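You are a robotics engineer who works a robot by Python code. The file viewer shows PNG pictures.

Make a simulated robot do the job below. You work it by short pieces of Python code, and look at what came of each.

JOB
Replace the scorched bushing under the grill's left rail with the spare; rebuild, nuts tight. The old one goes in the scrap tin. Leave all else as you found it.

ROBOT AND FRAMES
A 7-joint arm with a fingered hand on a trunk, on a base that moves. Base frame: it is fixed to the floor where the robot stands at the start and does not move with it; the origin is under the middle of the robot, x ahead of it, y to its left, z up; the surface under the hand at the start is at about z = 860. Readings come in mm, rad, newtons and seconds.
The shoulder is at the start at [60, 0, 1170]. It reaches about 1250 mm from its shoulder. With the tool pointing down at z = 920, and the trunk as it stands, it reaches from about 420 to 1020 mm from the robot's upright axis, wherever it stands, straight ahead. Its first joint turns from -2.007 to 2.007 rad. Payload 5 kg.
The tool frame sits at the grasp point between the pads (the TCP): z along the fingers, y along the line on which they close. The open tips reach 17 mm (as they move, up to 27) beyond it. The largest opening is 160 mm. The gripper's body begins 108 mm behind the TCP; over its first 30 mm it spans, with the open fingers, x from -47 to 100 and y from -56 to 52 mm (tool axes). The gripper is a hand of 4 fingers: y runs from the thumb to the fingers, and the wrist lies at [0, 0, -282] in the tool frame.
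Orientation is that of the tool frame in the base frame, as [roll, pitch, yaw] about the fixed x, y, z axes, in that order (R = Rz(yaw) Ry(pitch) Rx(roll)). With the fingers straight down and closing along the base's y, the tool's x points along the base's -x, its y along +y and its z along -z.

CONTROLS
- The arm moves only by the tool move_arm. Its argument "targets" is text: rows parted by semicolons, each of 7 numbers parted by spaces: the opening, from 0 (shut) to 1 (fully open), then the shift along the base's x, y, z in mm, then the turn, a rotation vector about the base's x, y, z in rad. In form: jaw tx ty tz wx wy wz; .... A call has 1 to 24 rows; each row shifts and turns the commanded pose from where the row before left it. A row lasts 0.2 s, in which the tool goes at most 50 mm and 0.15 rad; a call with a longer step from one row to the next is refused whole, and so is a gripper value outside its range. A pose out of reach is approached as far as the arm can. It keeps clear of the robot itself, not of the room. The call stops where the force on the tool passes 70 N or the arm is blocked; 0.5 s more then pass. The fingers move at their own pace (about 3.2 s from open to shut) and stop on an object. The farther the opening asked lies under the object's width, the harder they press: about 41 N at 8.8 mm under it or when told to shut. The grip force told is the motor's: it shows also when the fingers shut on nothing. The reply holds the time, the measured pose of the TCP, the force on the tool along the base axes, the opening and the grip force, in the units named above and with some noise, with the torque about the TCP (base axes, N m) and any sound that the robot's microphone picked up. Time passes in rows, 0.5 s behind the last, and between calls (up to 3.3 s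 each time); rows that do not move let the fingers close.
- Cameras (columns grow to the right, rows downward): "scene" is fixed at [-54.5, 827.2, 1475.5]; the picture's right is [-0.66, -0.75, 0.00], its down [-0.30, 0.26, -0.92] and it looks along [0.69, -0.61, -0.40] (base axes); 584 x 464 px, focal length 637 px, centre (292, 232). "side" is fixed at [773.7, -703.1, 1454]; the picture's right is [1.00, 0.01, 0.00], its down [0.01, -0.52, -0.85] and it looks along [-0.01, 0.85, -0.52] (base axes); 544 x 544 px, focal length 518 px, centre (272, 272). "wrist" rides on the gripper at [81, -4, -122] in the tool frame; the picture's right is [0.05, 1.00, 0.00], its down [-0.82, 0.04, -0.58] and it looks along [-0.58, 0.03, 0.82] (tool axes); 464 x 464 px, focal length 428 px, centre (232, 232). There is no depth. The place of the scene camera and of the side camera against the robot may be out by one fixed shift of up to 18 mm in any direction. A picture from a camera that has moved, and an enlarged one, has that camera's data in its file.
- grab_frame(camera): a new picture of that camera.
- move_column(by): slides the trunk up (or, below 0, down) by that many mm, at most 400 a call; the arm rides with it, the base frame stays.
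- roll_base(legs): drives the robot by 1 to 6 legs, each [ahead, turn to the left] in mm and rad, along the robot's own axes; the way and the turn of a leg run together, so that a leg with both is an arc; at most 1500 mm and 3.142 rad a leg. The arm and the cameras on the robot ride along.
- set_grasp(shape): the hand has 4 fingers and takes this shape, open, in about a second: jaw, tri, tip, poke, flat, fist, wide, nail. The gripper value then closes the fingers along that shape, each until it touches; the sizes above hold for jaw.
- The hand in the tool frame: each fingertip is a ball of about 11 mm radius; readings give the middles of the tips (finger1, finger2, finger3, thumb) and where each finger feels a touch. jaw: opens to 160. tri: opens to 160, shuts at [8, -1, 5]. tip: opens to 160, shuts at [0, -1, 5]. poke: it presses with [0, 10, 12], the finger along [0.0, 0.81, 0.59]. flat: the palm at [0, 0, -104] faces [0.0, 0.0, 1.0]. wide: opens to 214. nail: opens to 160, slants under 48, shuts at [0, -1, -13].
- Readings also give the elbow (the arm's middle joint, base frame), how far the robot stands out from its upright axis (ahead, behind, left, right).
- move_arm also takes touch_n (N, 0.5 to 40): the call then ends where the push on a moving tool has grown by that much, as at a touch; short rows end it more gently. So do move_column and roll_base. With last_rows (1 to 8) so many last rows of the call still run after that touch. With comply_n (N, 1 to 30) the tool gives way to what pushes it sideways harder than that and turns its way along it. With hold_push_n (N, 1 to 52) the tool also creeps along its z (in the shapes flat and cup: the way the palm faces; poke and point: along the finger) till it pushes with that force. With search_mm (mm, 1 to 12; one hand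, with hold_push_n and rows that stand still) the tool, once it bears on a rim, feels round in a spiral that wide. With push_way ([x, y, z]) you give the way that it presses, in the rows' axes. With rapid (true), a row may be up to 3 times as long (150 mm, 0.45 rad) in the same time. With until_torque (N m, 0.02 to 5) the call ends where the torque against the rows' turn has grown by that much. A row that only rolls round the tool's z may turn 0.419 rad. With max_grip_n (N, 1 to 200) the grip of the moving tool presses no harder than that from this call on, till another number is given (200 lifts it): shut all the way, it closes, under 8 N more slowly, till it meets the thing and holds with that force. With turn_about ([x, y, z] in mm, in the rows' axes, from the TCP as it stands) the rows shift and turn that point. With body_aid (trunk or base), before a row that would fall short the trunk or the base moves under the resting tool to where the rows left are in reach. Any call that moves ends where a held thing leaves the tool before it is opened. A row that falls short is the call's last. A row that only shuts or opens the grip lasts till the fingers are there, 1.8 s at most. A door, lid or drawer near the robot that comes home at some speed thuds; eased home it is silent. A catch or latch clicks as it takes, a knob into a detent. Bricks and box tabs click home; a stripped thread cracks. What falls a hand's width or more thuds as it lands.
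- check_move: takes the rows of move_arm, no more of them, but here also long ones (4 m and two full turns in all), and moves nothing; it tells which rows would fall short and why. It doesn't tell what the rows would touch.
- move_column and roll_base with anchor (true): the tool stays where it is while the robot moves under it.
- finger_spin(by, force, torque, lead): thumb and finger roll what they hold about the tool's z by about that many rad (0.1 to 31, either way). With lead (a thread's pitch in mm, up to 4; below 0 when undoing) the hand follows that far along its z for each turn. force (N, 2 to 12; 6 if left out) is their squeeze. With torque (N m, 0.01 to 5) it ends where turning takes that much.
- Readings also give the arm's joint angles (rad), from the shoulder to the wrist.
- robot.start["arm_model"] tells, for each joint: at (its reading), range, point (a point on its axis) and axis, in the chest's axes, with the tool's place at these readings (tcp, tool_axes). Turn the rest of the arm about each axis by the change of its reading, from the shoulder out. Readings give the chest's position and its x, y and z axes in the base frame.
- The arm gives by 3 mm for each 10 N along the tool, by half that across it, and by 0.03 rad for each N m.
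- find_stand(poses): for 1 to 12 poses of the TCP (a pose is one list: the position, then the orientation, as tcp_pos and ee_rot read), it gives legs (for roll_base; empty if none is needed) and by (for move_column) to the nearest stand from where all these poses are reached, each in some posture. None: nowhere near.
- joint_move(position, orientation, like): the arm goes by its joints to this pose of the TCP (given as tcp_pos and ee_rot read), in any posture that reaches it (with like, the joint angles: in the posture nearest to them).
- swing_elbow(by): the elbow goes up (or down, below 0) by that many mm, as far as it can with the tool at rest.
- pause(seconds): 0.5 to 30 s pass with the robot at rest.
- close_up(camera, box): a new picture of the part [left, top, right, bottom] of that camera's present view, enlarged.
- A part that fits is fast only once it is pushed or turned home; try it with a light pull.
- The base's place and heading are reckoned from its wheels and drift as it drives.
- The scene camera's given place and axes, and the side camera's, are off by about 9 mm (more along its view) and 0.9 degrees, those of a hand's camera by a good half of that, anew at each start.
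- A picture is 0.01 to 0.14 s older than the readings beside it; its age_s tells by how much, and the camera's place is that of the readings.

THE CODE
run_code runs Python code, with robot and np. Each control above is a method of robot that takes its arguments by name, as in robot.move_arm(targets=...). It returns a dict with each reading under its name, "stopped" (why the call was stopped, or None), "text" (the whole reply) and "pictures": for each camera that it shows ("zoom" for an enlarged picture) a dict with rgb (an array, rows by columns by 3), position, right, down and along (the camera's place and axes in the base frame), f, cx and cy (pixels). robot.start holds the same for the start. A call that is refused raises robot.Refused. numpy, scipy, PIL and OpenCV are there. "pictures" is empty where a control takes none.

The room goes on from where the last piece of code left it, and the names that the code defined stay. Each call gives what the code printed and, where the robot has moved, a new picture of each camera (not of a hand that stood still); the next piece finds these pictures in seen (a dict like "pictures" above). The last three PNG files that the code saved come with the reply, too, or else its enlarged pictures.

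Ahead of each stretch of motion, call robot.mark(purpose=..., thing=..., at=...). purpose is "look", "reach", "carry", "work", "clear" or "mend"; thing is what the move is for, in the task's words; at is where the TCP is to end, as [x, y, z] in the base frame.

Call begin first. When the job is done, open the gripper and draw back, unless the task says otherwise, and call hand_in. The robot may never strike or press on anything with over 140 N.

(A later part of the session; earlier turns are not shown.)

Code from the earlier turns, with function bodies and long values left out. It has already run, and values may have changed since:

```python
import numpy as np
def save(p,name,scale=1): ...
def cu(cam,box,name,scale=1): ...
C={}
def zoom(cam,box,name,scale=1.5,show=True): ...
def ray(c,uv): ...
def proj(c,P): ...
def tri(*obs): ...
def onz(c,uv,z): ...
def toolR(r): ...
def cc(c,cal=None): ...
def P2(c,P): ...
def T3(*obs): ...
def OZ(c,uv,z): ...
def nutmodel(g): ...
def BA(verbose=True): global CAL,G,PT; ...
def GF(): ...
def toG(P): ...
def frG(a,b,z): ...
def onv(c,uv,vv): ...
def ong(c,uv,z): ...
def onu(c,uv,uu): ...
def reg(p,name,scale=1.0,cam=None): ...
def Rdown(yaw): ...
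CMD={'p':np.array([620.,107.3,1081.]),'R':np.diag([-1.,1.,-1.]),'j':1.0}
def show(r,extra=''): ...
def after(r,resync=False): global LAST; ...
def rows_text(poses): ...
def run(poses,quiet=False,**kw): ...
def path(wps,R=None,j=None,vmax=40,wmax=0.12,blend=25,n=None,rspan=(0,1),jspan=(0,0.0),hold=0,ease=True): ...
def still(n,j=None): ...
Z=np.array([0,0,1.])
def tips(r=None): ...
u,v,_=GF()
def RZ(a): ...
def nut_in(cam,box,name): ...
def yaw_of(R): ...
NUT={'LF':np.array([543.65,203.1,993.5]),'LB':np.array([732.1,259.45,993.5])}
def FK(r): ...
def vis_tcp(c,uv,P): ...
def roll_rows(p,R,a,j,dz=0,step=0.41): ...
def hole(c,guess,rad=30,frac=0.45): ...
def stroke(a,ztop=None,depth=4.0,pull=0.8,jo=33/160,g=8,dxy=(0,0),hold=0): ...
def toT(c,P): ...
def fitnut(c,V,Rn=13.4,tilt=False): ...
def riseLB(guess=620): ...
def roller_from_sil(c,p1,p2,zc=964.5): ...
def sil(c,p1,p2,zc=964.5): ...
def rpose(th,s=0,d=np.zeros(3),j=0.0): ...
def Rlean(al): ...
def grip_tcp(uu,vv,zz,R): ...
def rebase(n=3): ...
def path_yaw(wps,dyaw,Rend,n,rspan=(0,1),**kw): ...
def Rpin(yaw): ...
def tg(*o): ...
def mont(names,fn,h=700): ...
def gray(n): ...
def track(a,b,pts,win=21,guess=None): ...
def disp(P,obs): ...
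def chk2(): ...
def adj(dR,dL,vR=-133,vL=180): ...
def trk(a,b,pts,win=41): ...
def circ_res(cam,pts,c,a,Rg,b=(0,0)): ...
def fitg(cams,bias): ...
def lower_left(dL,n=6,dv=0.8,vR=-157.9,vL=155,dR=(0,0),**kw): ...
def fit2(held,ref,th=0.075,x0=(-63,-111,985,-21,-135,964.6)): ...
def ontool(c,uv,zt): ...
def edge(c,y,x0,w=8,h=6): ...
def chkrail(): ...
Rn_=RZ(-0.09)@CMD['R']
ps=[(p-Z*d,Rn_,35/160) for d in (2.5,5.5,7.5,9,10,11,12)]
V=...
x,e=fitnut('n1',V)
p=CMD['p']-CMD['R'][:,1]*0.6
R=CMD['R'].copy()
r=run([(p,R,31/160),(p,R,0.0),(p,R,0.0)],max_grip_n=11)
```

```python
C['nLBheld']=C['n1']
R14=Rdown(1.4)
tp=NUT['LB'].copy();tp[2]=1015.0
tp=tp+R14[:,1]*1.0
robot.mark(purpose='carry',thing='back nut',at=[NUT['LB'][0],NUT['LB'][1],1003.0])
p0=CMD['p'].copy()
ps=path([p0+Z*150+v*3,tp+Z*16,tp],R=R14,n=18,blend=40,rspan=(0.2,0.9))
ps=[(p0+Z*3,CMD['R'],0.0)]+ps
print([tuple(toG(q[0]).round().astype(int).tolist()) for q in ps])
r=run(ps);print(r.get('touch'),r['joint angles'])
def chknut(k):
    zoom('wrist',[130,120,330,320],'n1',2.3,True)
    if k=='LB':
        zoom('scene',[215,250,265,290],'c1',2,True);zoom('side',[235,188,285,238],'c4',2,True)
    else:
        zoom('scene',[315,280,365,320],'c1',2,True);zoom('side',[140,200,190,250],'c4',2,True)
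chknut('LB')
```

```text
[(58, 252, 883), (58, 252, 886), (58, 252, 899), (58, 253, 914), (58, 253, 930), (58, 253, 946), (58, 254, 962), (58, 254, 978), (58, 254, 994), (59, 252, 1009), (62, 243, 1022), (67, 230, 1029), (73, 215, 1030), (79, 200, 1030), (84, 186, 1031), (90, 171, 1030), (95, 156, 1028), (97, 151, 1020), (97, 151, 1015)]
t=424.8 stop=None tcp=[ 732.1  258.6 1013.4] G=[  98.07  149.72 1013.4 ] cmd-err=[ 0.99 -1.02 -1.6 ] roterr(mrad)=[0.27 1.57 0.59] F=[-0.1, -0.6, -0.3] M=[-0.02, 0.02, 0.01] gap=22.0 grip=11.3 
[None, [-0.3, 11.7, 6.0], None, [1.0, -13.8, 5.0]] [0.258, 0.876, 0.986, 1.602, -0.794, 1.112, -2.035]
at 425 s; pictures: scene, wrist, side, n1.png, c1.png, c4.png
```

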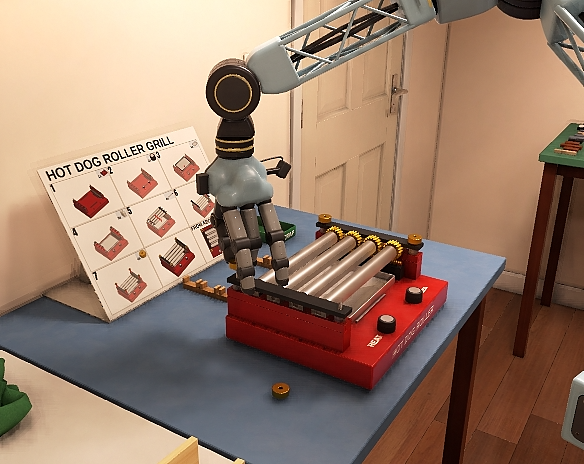

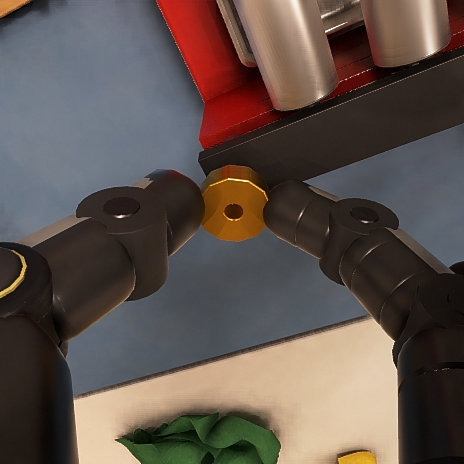

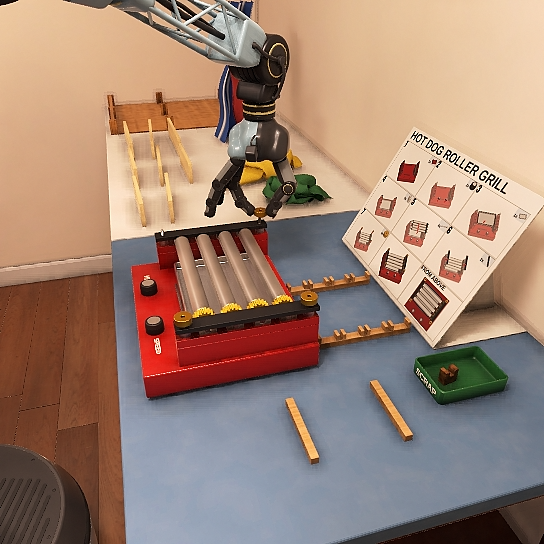

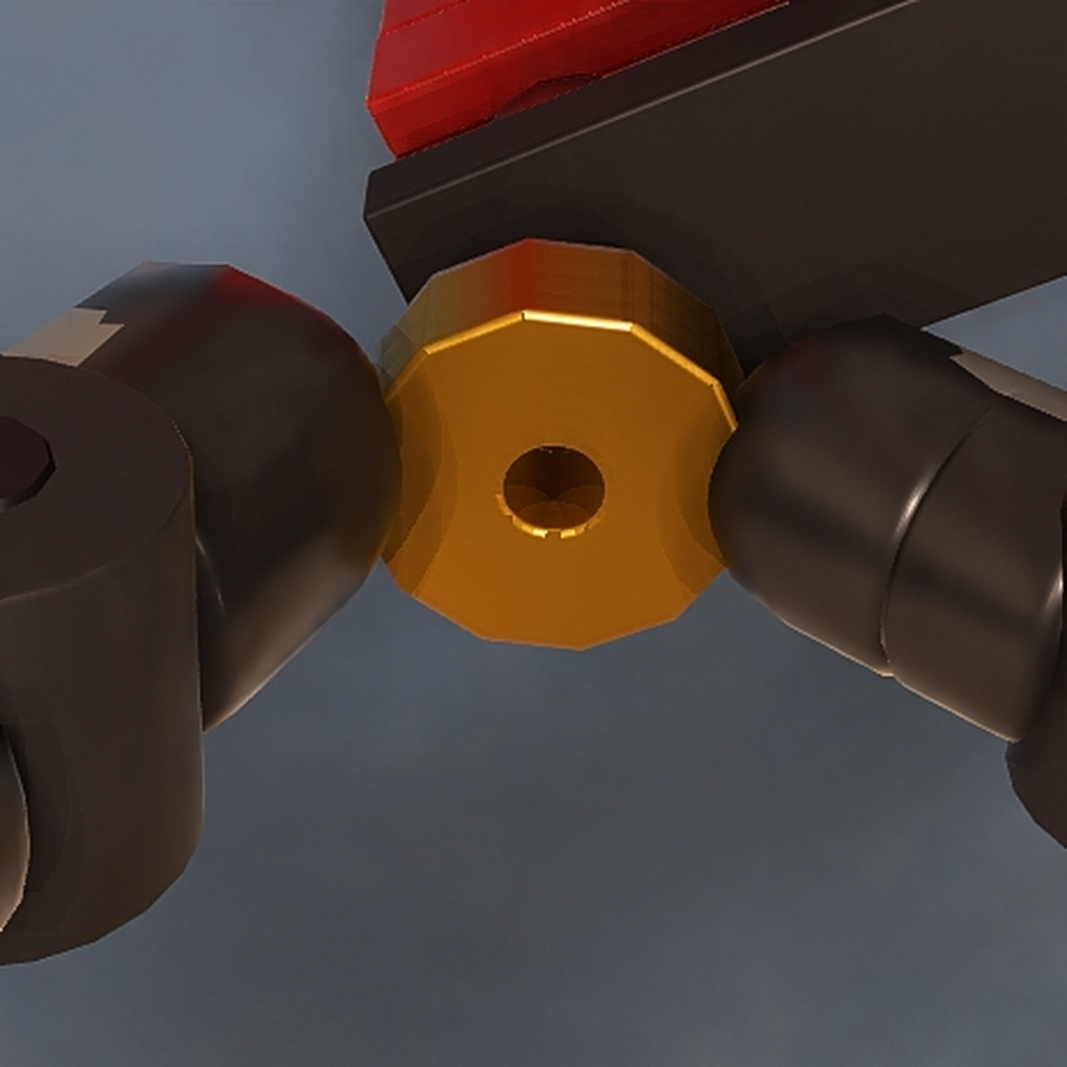

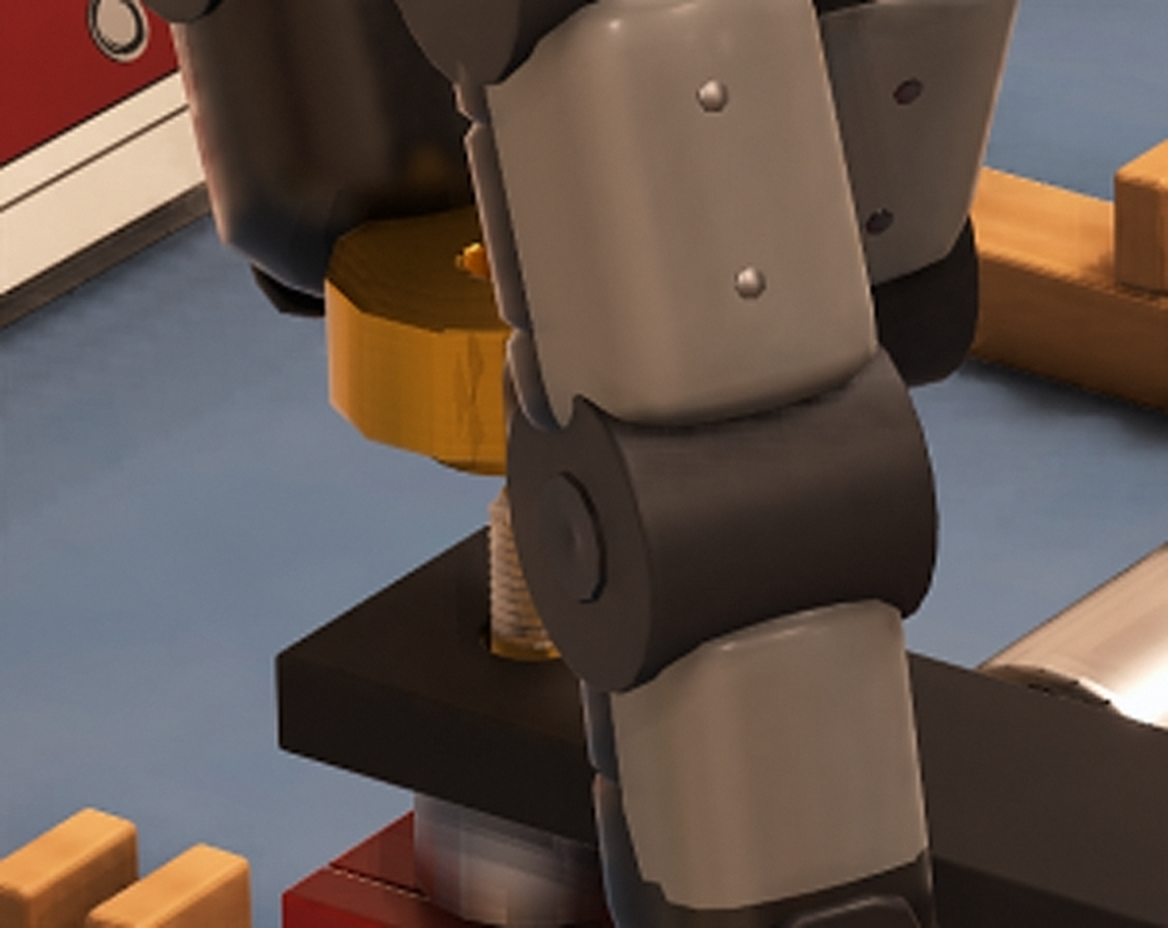

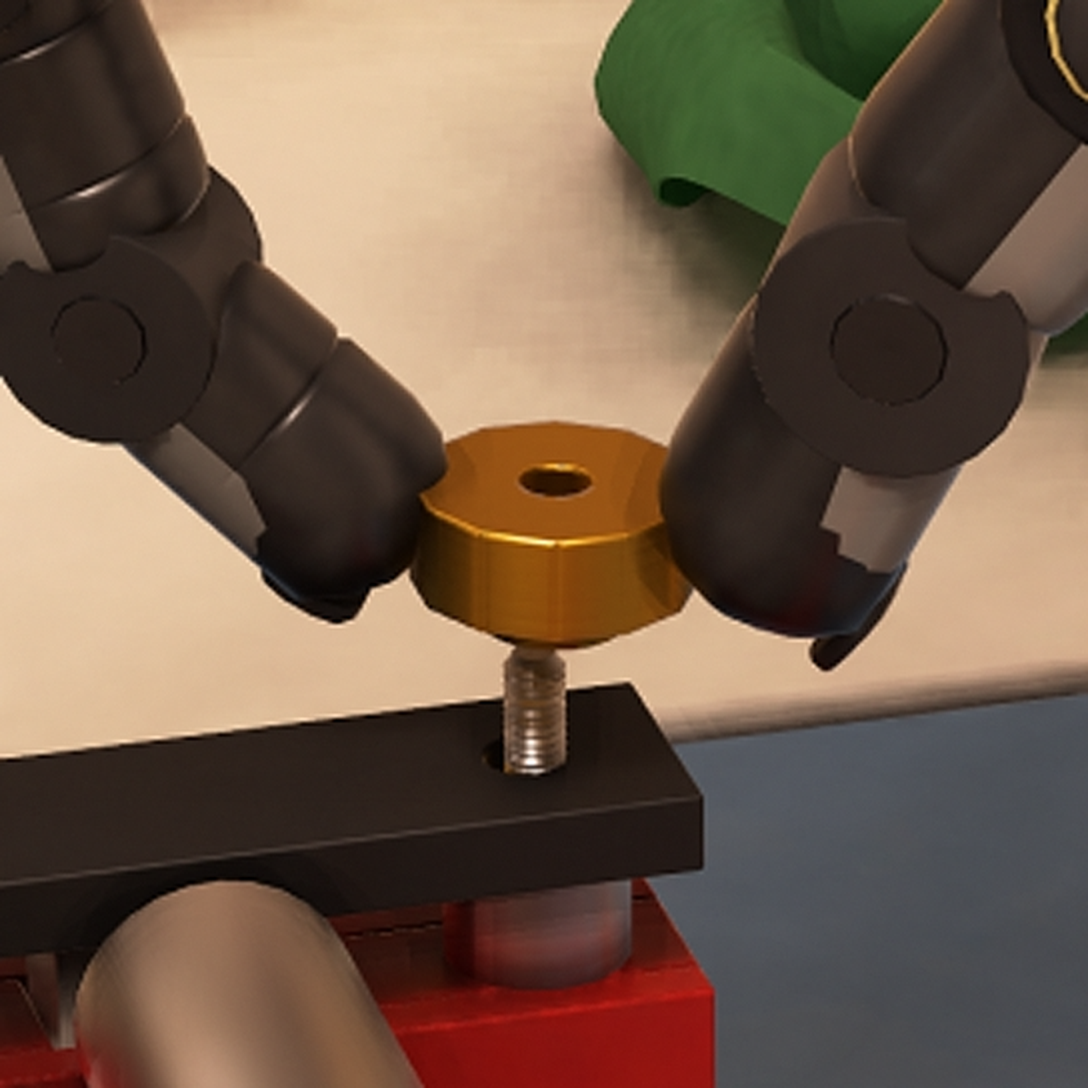

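```python
ST=tg(('c1',(529,490)),('c4',(535,649)));print('stud tip',ST)
print(tg(('c1',(511,263)),('c4',(556,481))))
print(tg(('n1',(554,489)),('c4',(556,481))))
from PIL import ImageDraw
def overlay(cam,g,fn,R_=13.4,h=10.5):
    im=C[cam]['im'].copy();d=ImageDraw.Draw(im)
    for rr,dz,col in ((R_,0,'cyan'),(R_,-h,'lime'),(3.35,0,'cyan')):
        pts=[tuple(P2(cam,frG(g[0]+rr*np.cos(a),g[1]+rr*np.sin(a),g[2]+dz))) for a in np.linspace(0,2*np.pi,49)]
        d.line(pts,fill=col,width=1)
    im.save(fn)
g=tg(('c1',(511,263)),('c4',(556,481)))[0]
overlay('c1',g,'o1.png');overlay('c4',g,'o2.png')
```

```text
stud tip (array([ 98.39, 150.44, 990.3 ]), np.float64(0.17))
(array([ 100.33,  149.4 , 1007.65]), np.float64(0.19))
(array([ 100.36,  152.59, 1006.26]), np.float64(0.91))
at 425 s; pictures: o1.png, o2.png
```

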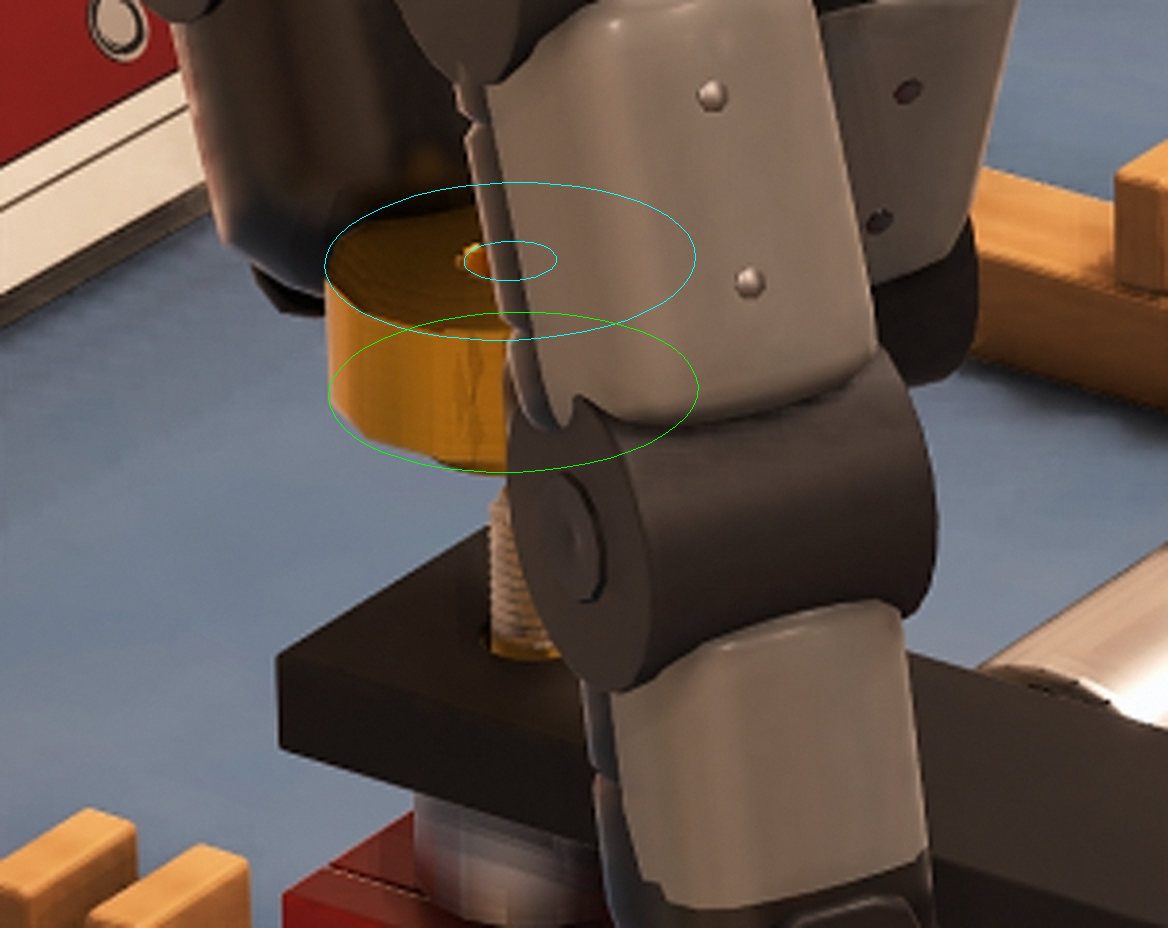

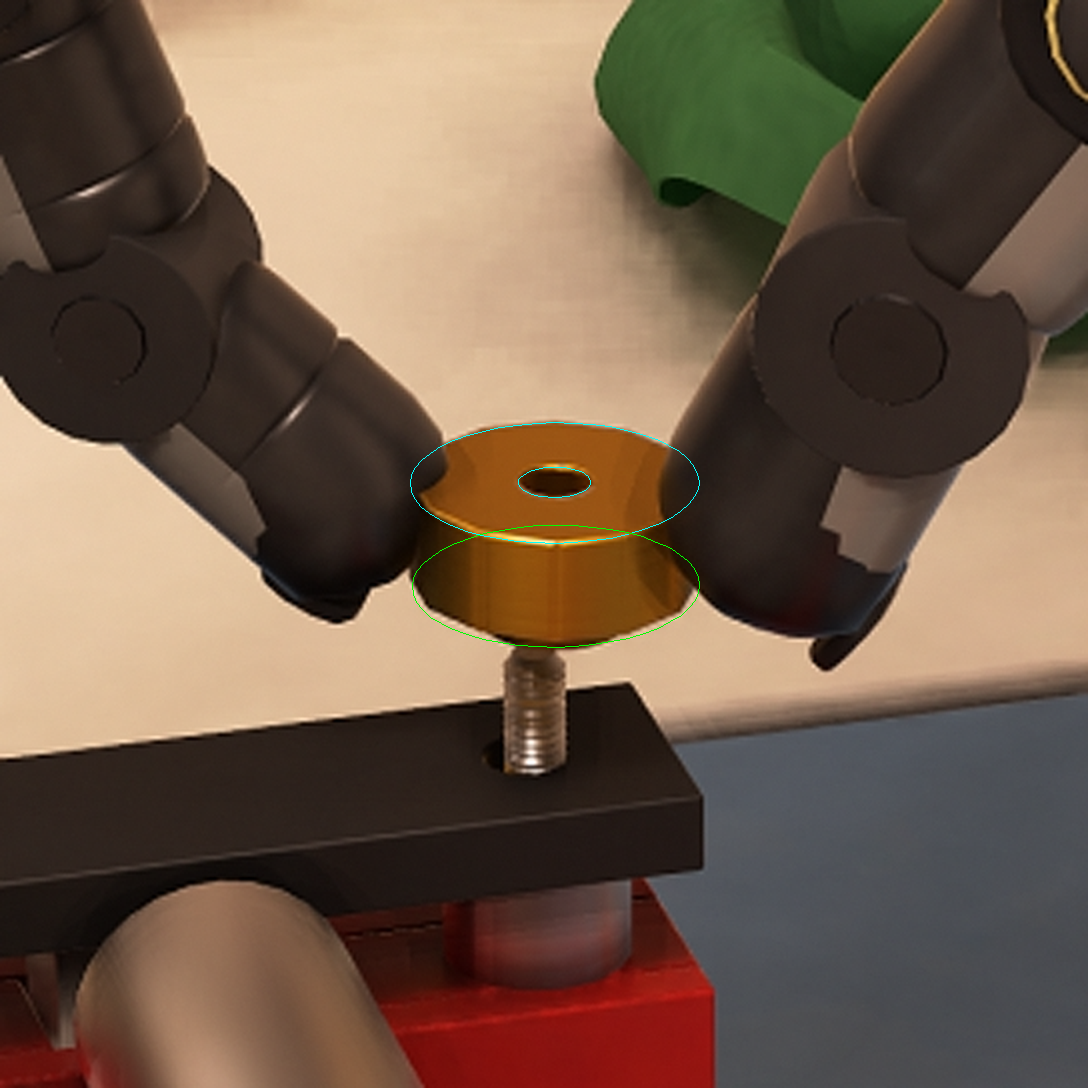

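```python
p=CMD['p']-u*1.9+v*1.0-Z*1.8
r=run(path([p],n=2))
chknut('LB')
```

```text
t=425.3 stop=None tcp=[ 730.4  259.3 1011.5] G=[  96.64  150.88 1011.5 ] cmd-err=[ 1.39 -0.73 -1.7 ] roterr(mrad)=[-0.1  -0.58  0.59] F=[-1.2, 0.5, -1.2] M=[0.01, -0.01, 0.0] gap=22.3 grip=11.1
at 425 s; pictures: scene, wrist, side, n1.png, c1.png, c4.png
```

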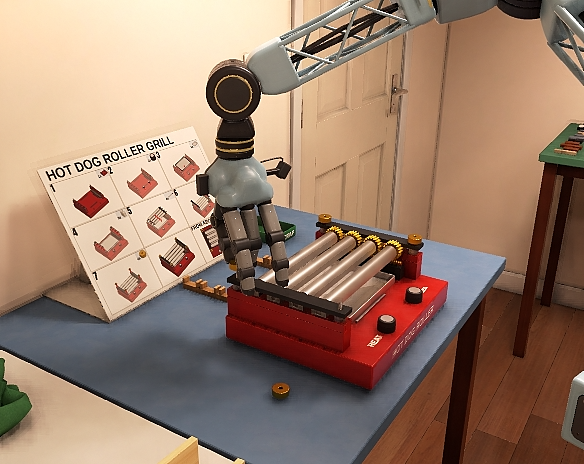

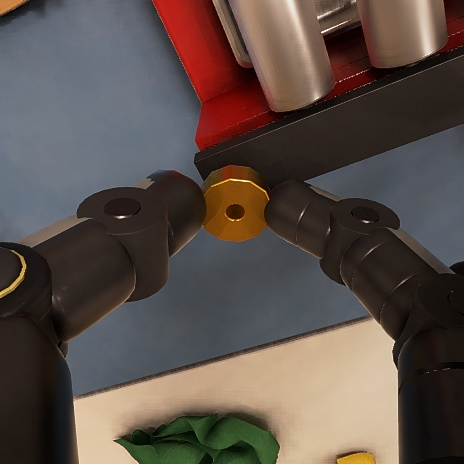

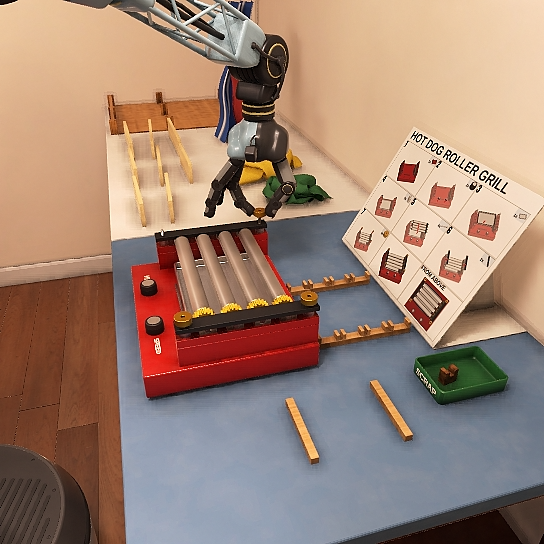

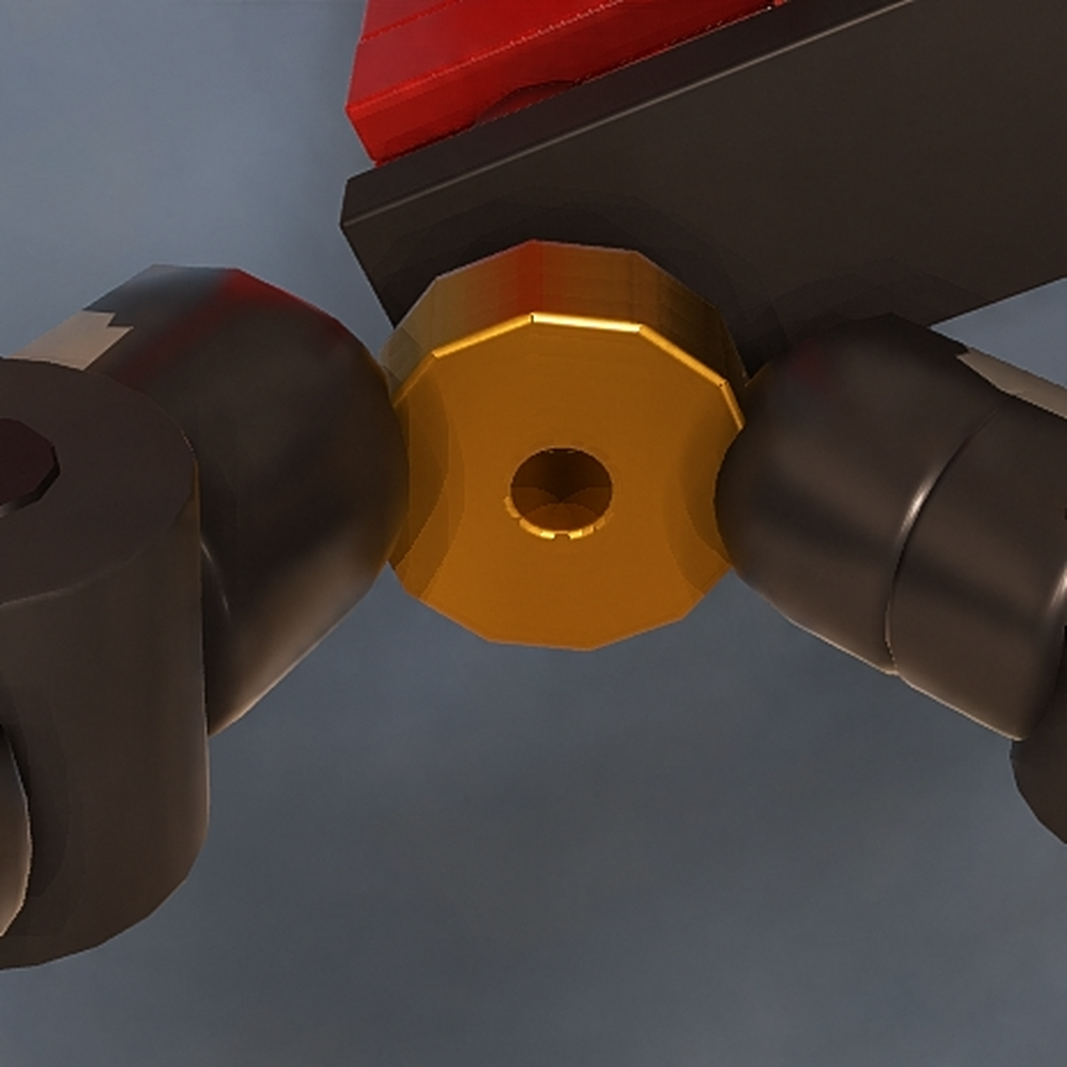

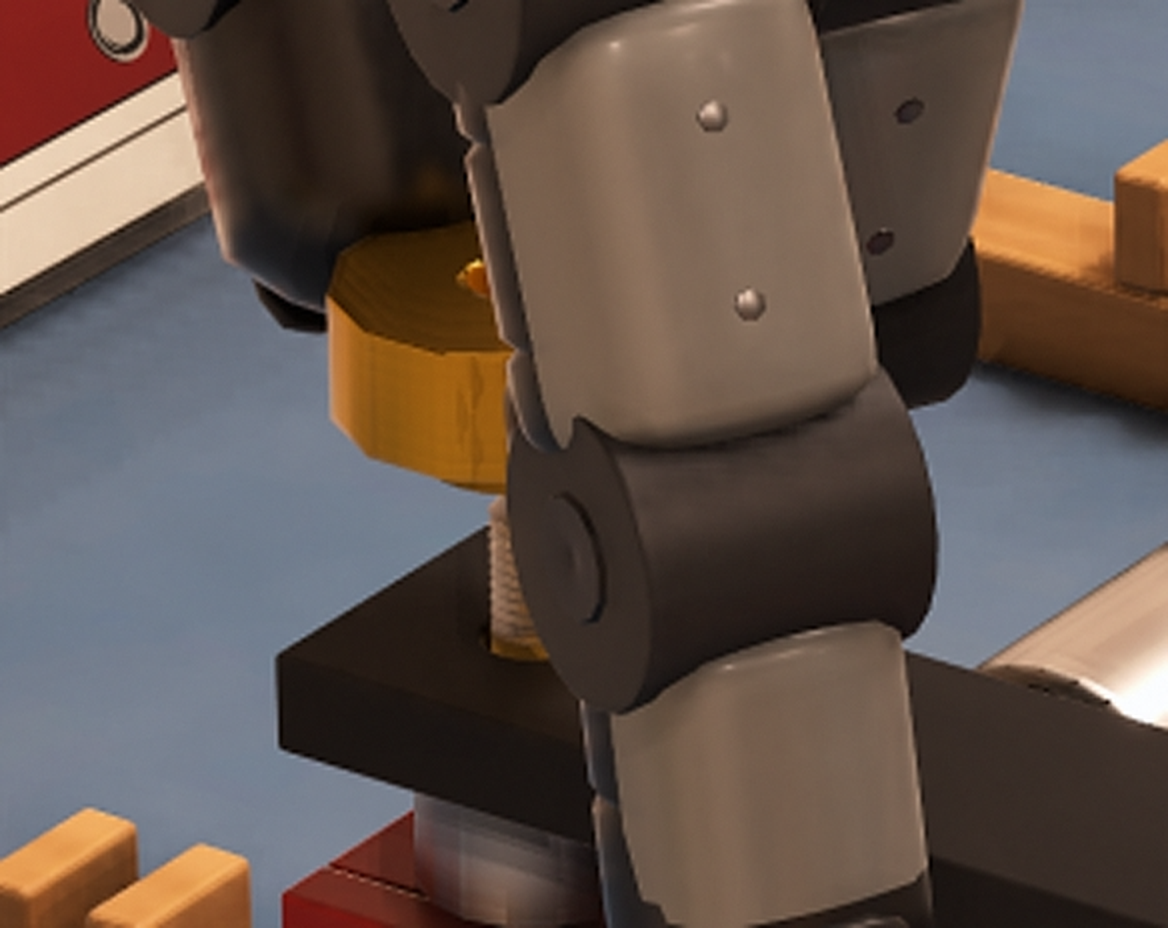

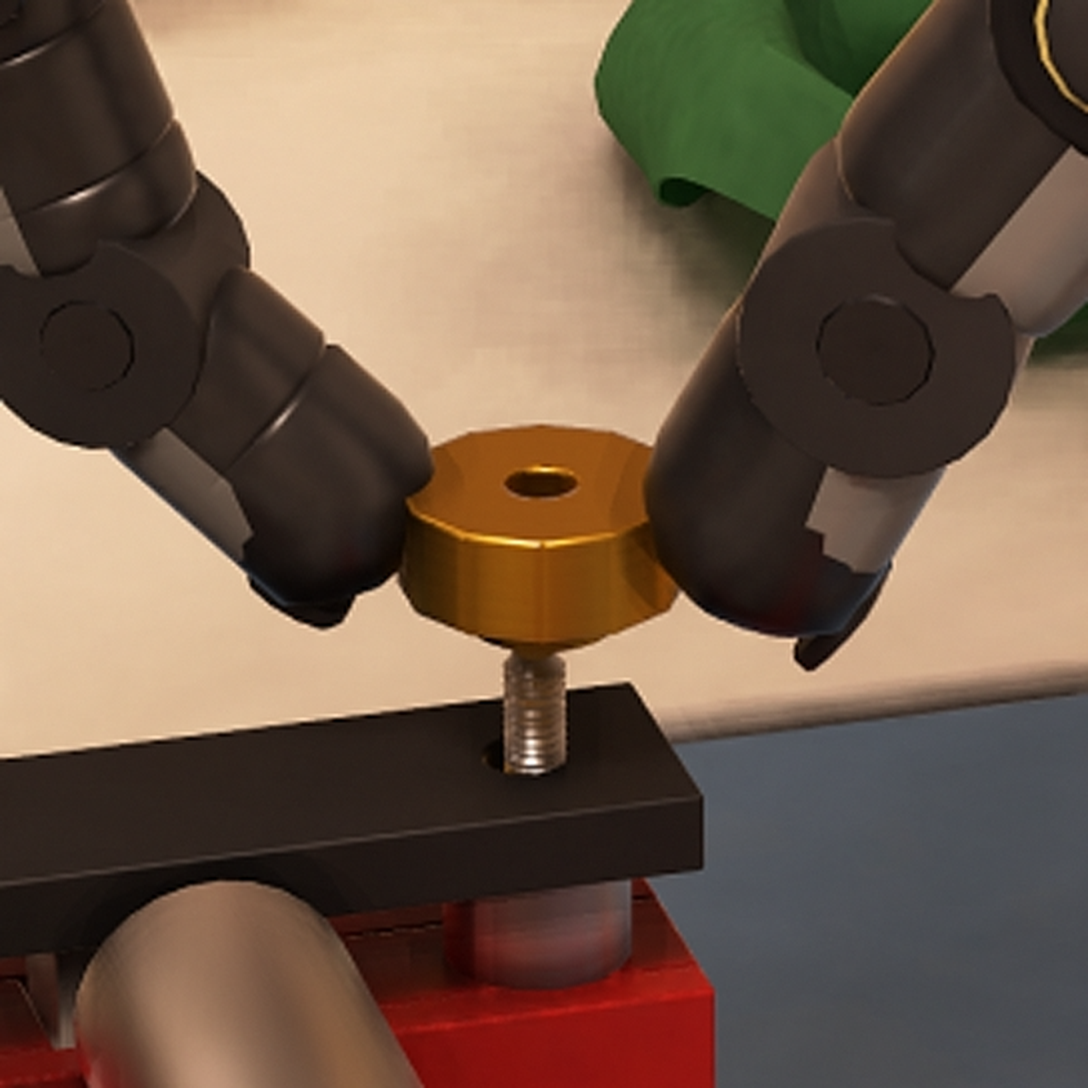

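```python
g=tg(('c1',(512,281)),('c4',(541,483)));print(g)
d=ST[0]-g[0];print(d)
robot.mark(purpose='work',thing='back nut',at=[NUT['LB'][0],NUT['LB'][1],1001.0])
R=CMD['R'].copy()
p=CMD['p']+u*d[0]+v*d[1]
ps=[(p-Z*dz,R,0.0) for dz in (0.5,2,4,6,7.5,9,10,11)]
r=run(ps,touch_n=3);CMD['R']=R
chknut('LB')
```

```text
(array([  99.25,  150.75, 1007.01]), np.float64(0.17))
[ -0.86  -0.31 -16.71]
t=427.4 stop=stopped in row 8: the force on the tool changed by as much as was asked; the commanded pose now lies on the row's line, as far along as the tool got tcp=[ 729.9  259.  1002.4] G=[  96.08  150.73 1002.4 ] cmd-err=[ 1.63 -0.49  0.2 ] roterr(mrad)=[ 0.88 -0.75  0.59] F=[1.9, 1.8, 0.6] M=[0.01, 0.0, -0.04] gap=22.7 grip=10.8
at 427 s; pictures: scene, wrist, side, n1.png, c1.png, c4.png
```

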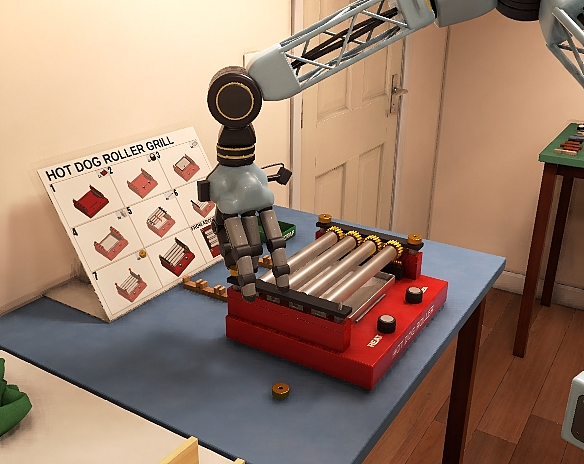

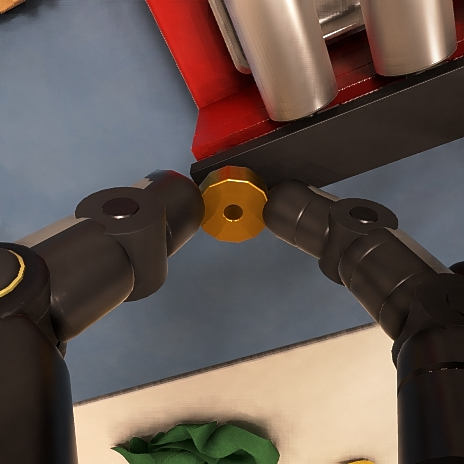

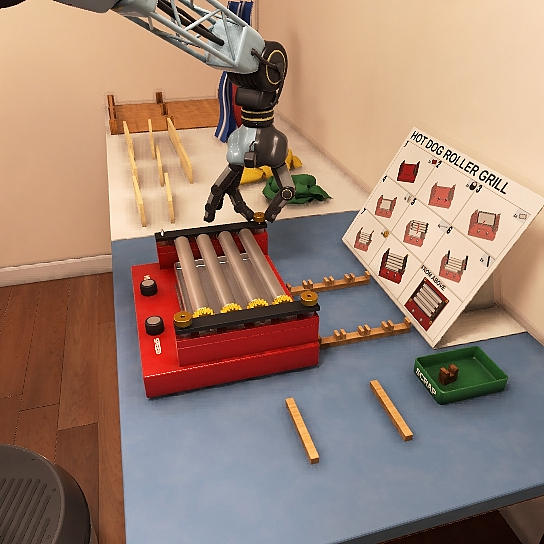

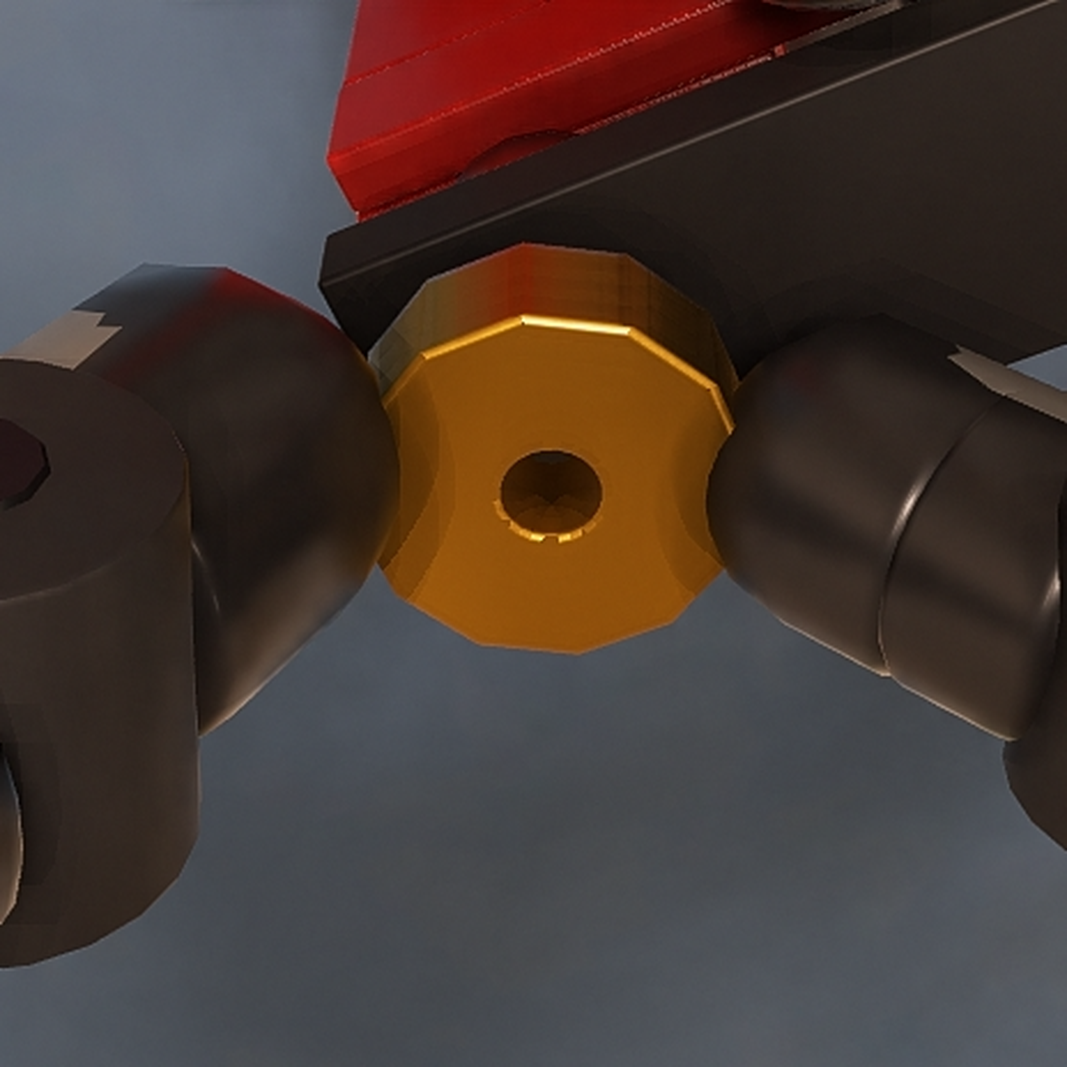

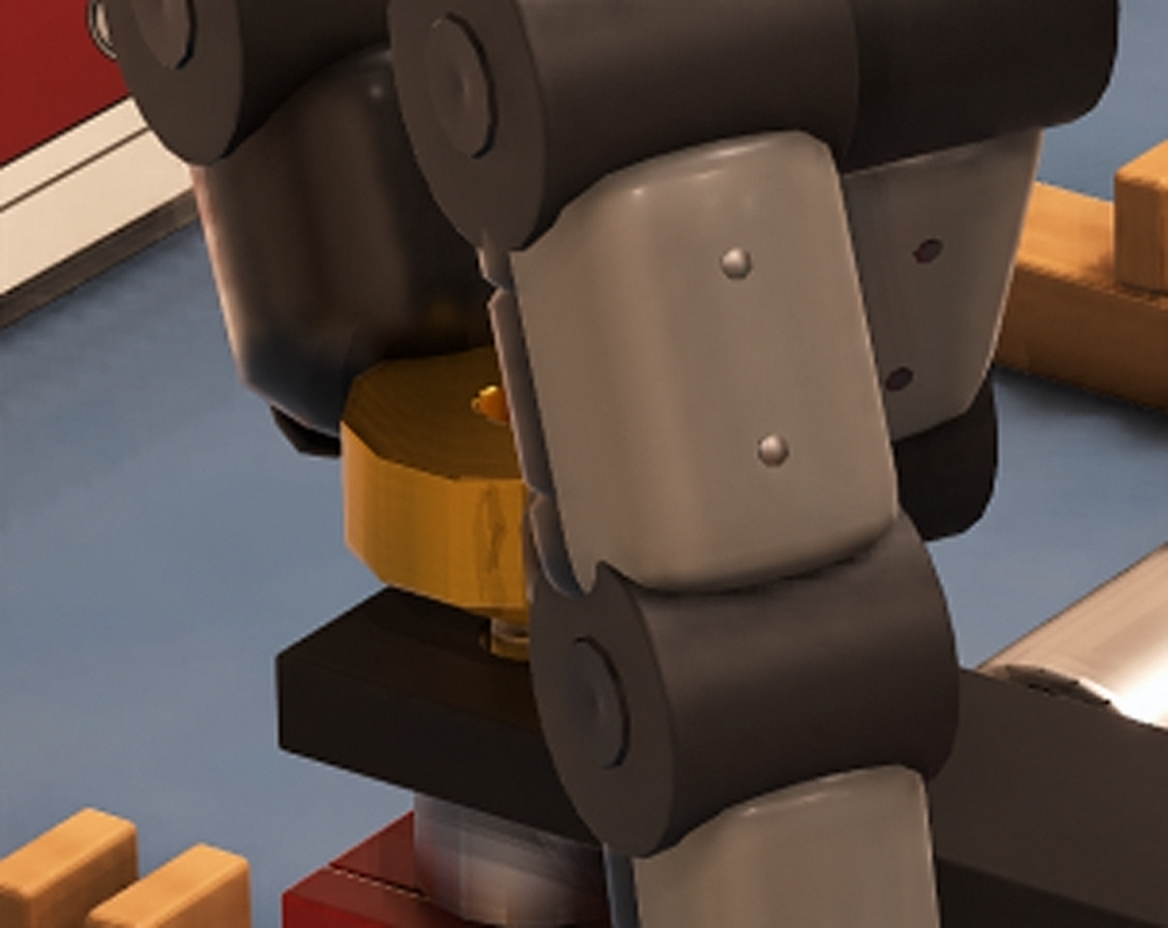

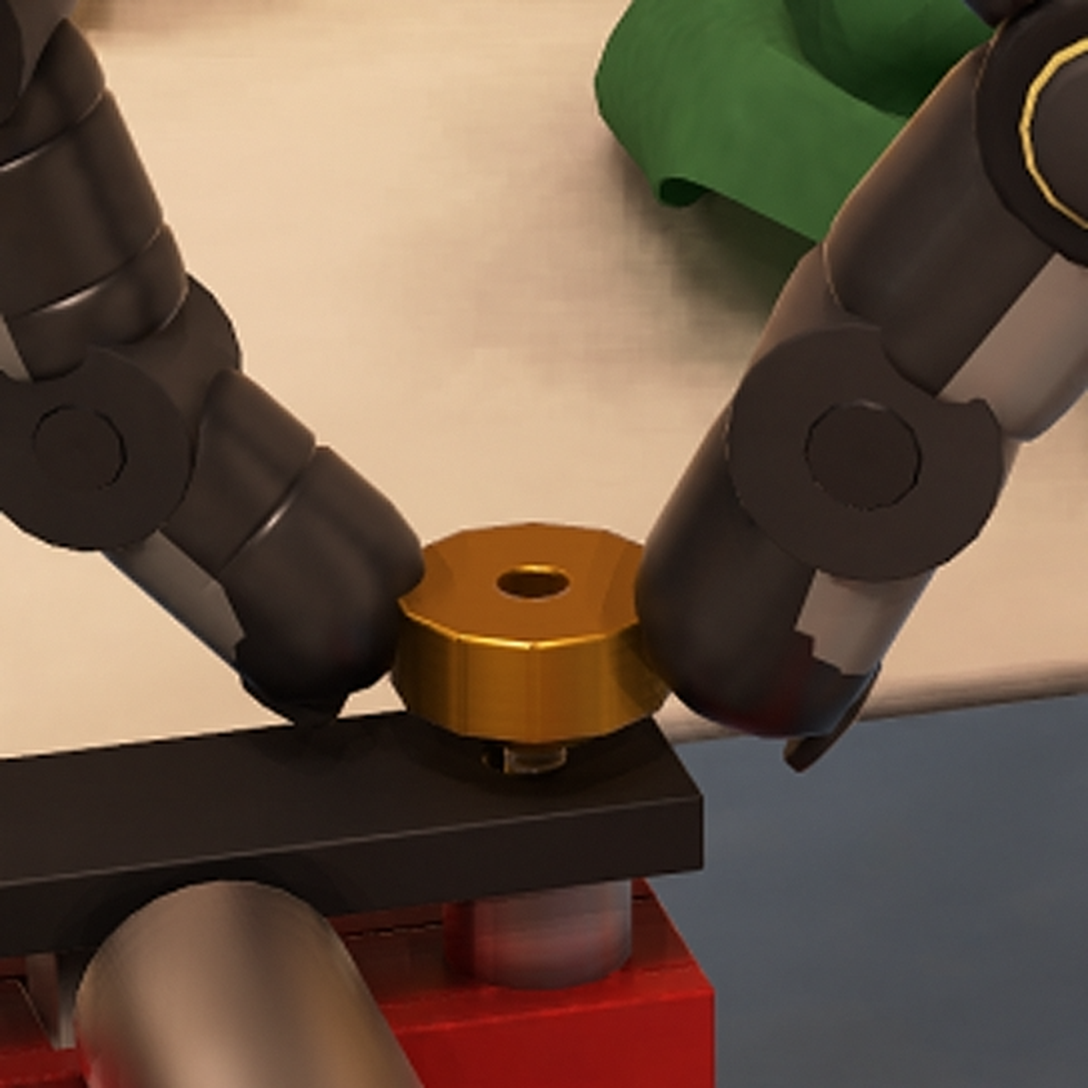

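```python
OFF=np.array([0.0,-1.4,0.0])
def axis_rows(A,R,a,j,z0,z1,step=0.41,off=None):
    off=OFF if off is None else off
    n=int(np.ceil(abs(a)/step));out=[]
    for i in range(1,n+1):
        S=RZ(a*i/n)@R;q=A-S@off;q[2]=z0+(z1-z0)*i/n
        out.append((q,S,j))
    return out
def height(k,guess):
    if k=='LB': zoom('side',[235,188,285,238],'c4',2,True)
    else: zoom('side',[140,200,190,250],'c4',2,True)
    h=hole('c4',guess,rad=45,frac=0.5);g=onv('c4',h,150.45);print('hole px',h,'->',g);return g
print(onv('c4',(533,582),150.45),hole('c4',(533,582),45,0.5))
AX=CMD['p']+CMD['R']@OFF+np.array([0.3,0.3,0]);z=CMD['p'][2]
ps=axis_rows(AX,CMD['R'],-4.5,0.0,z-0.4,z-1.2)
r=run(ps,max_grip_n=9);print(r.get('touch'),r['joint angles']);TURNS={'LB':4.5}
zoom('wrist',[130,120,330,320],'n1',2.3,True)
zoom('scene',[215,250,265,290],'c1',2,True);zoom('side',[235,188,285,238],'c4',2,True)
```

```text
[ 98.4  150.45 997.31] [532.18 584.64]
t=430.4 stop=None tcp=[ 731.1  258.3 1002.2] G=[  97.03  149.72 1002.2 ] cmd-err=[-0.54  0.64  1.  ] roterr(mrad)=[ 3.47  3.14 -2.6 ] F=[1.3, 3.9, 1.0] M=[0.02, -0.03, 0.06] gap=22.2 grip=9.5 
[None, [-0.9, 10.7, 6.5], None, [0.6, -14.1, 5.1]] [-0.417, 0.648, -0.072, 1.611, 0.059, 0.883, 1.852]
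at 430 s; pictures: scene, wrist, side, n1.png, c1.png, c4.png
```

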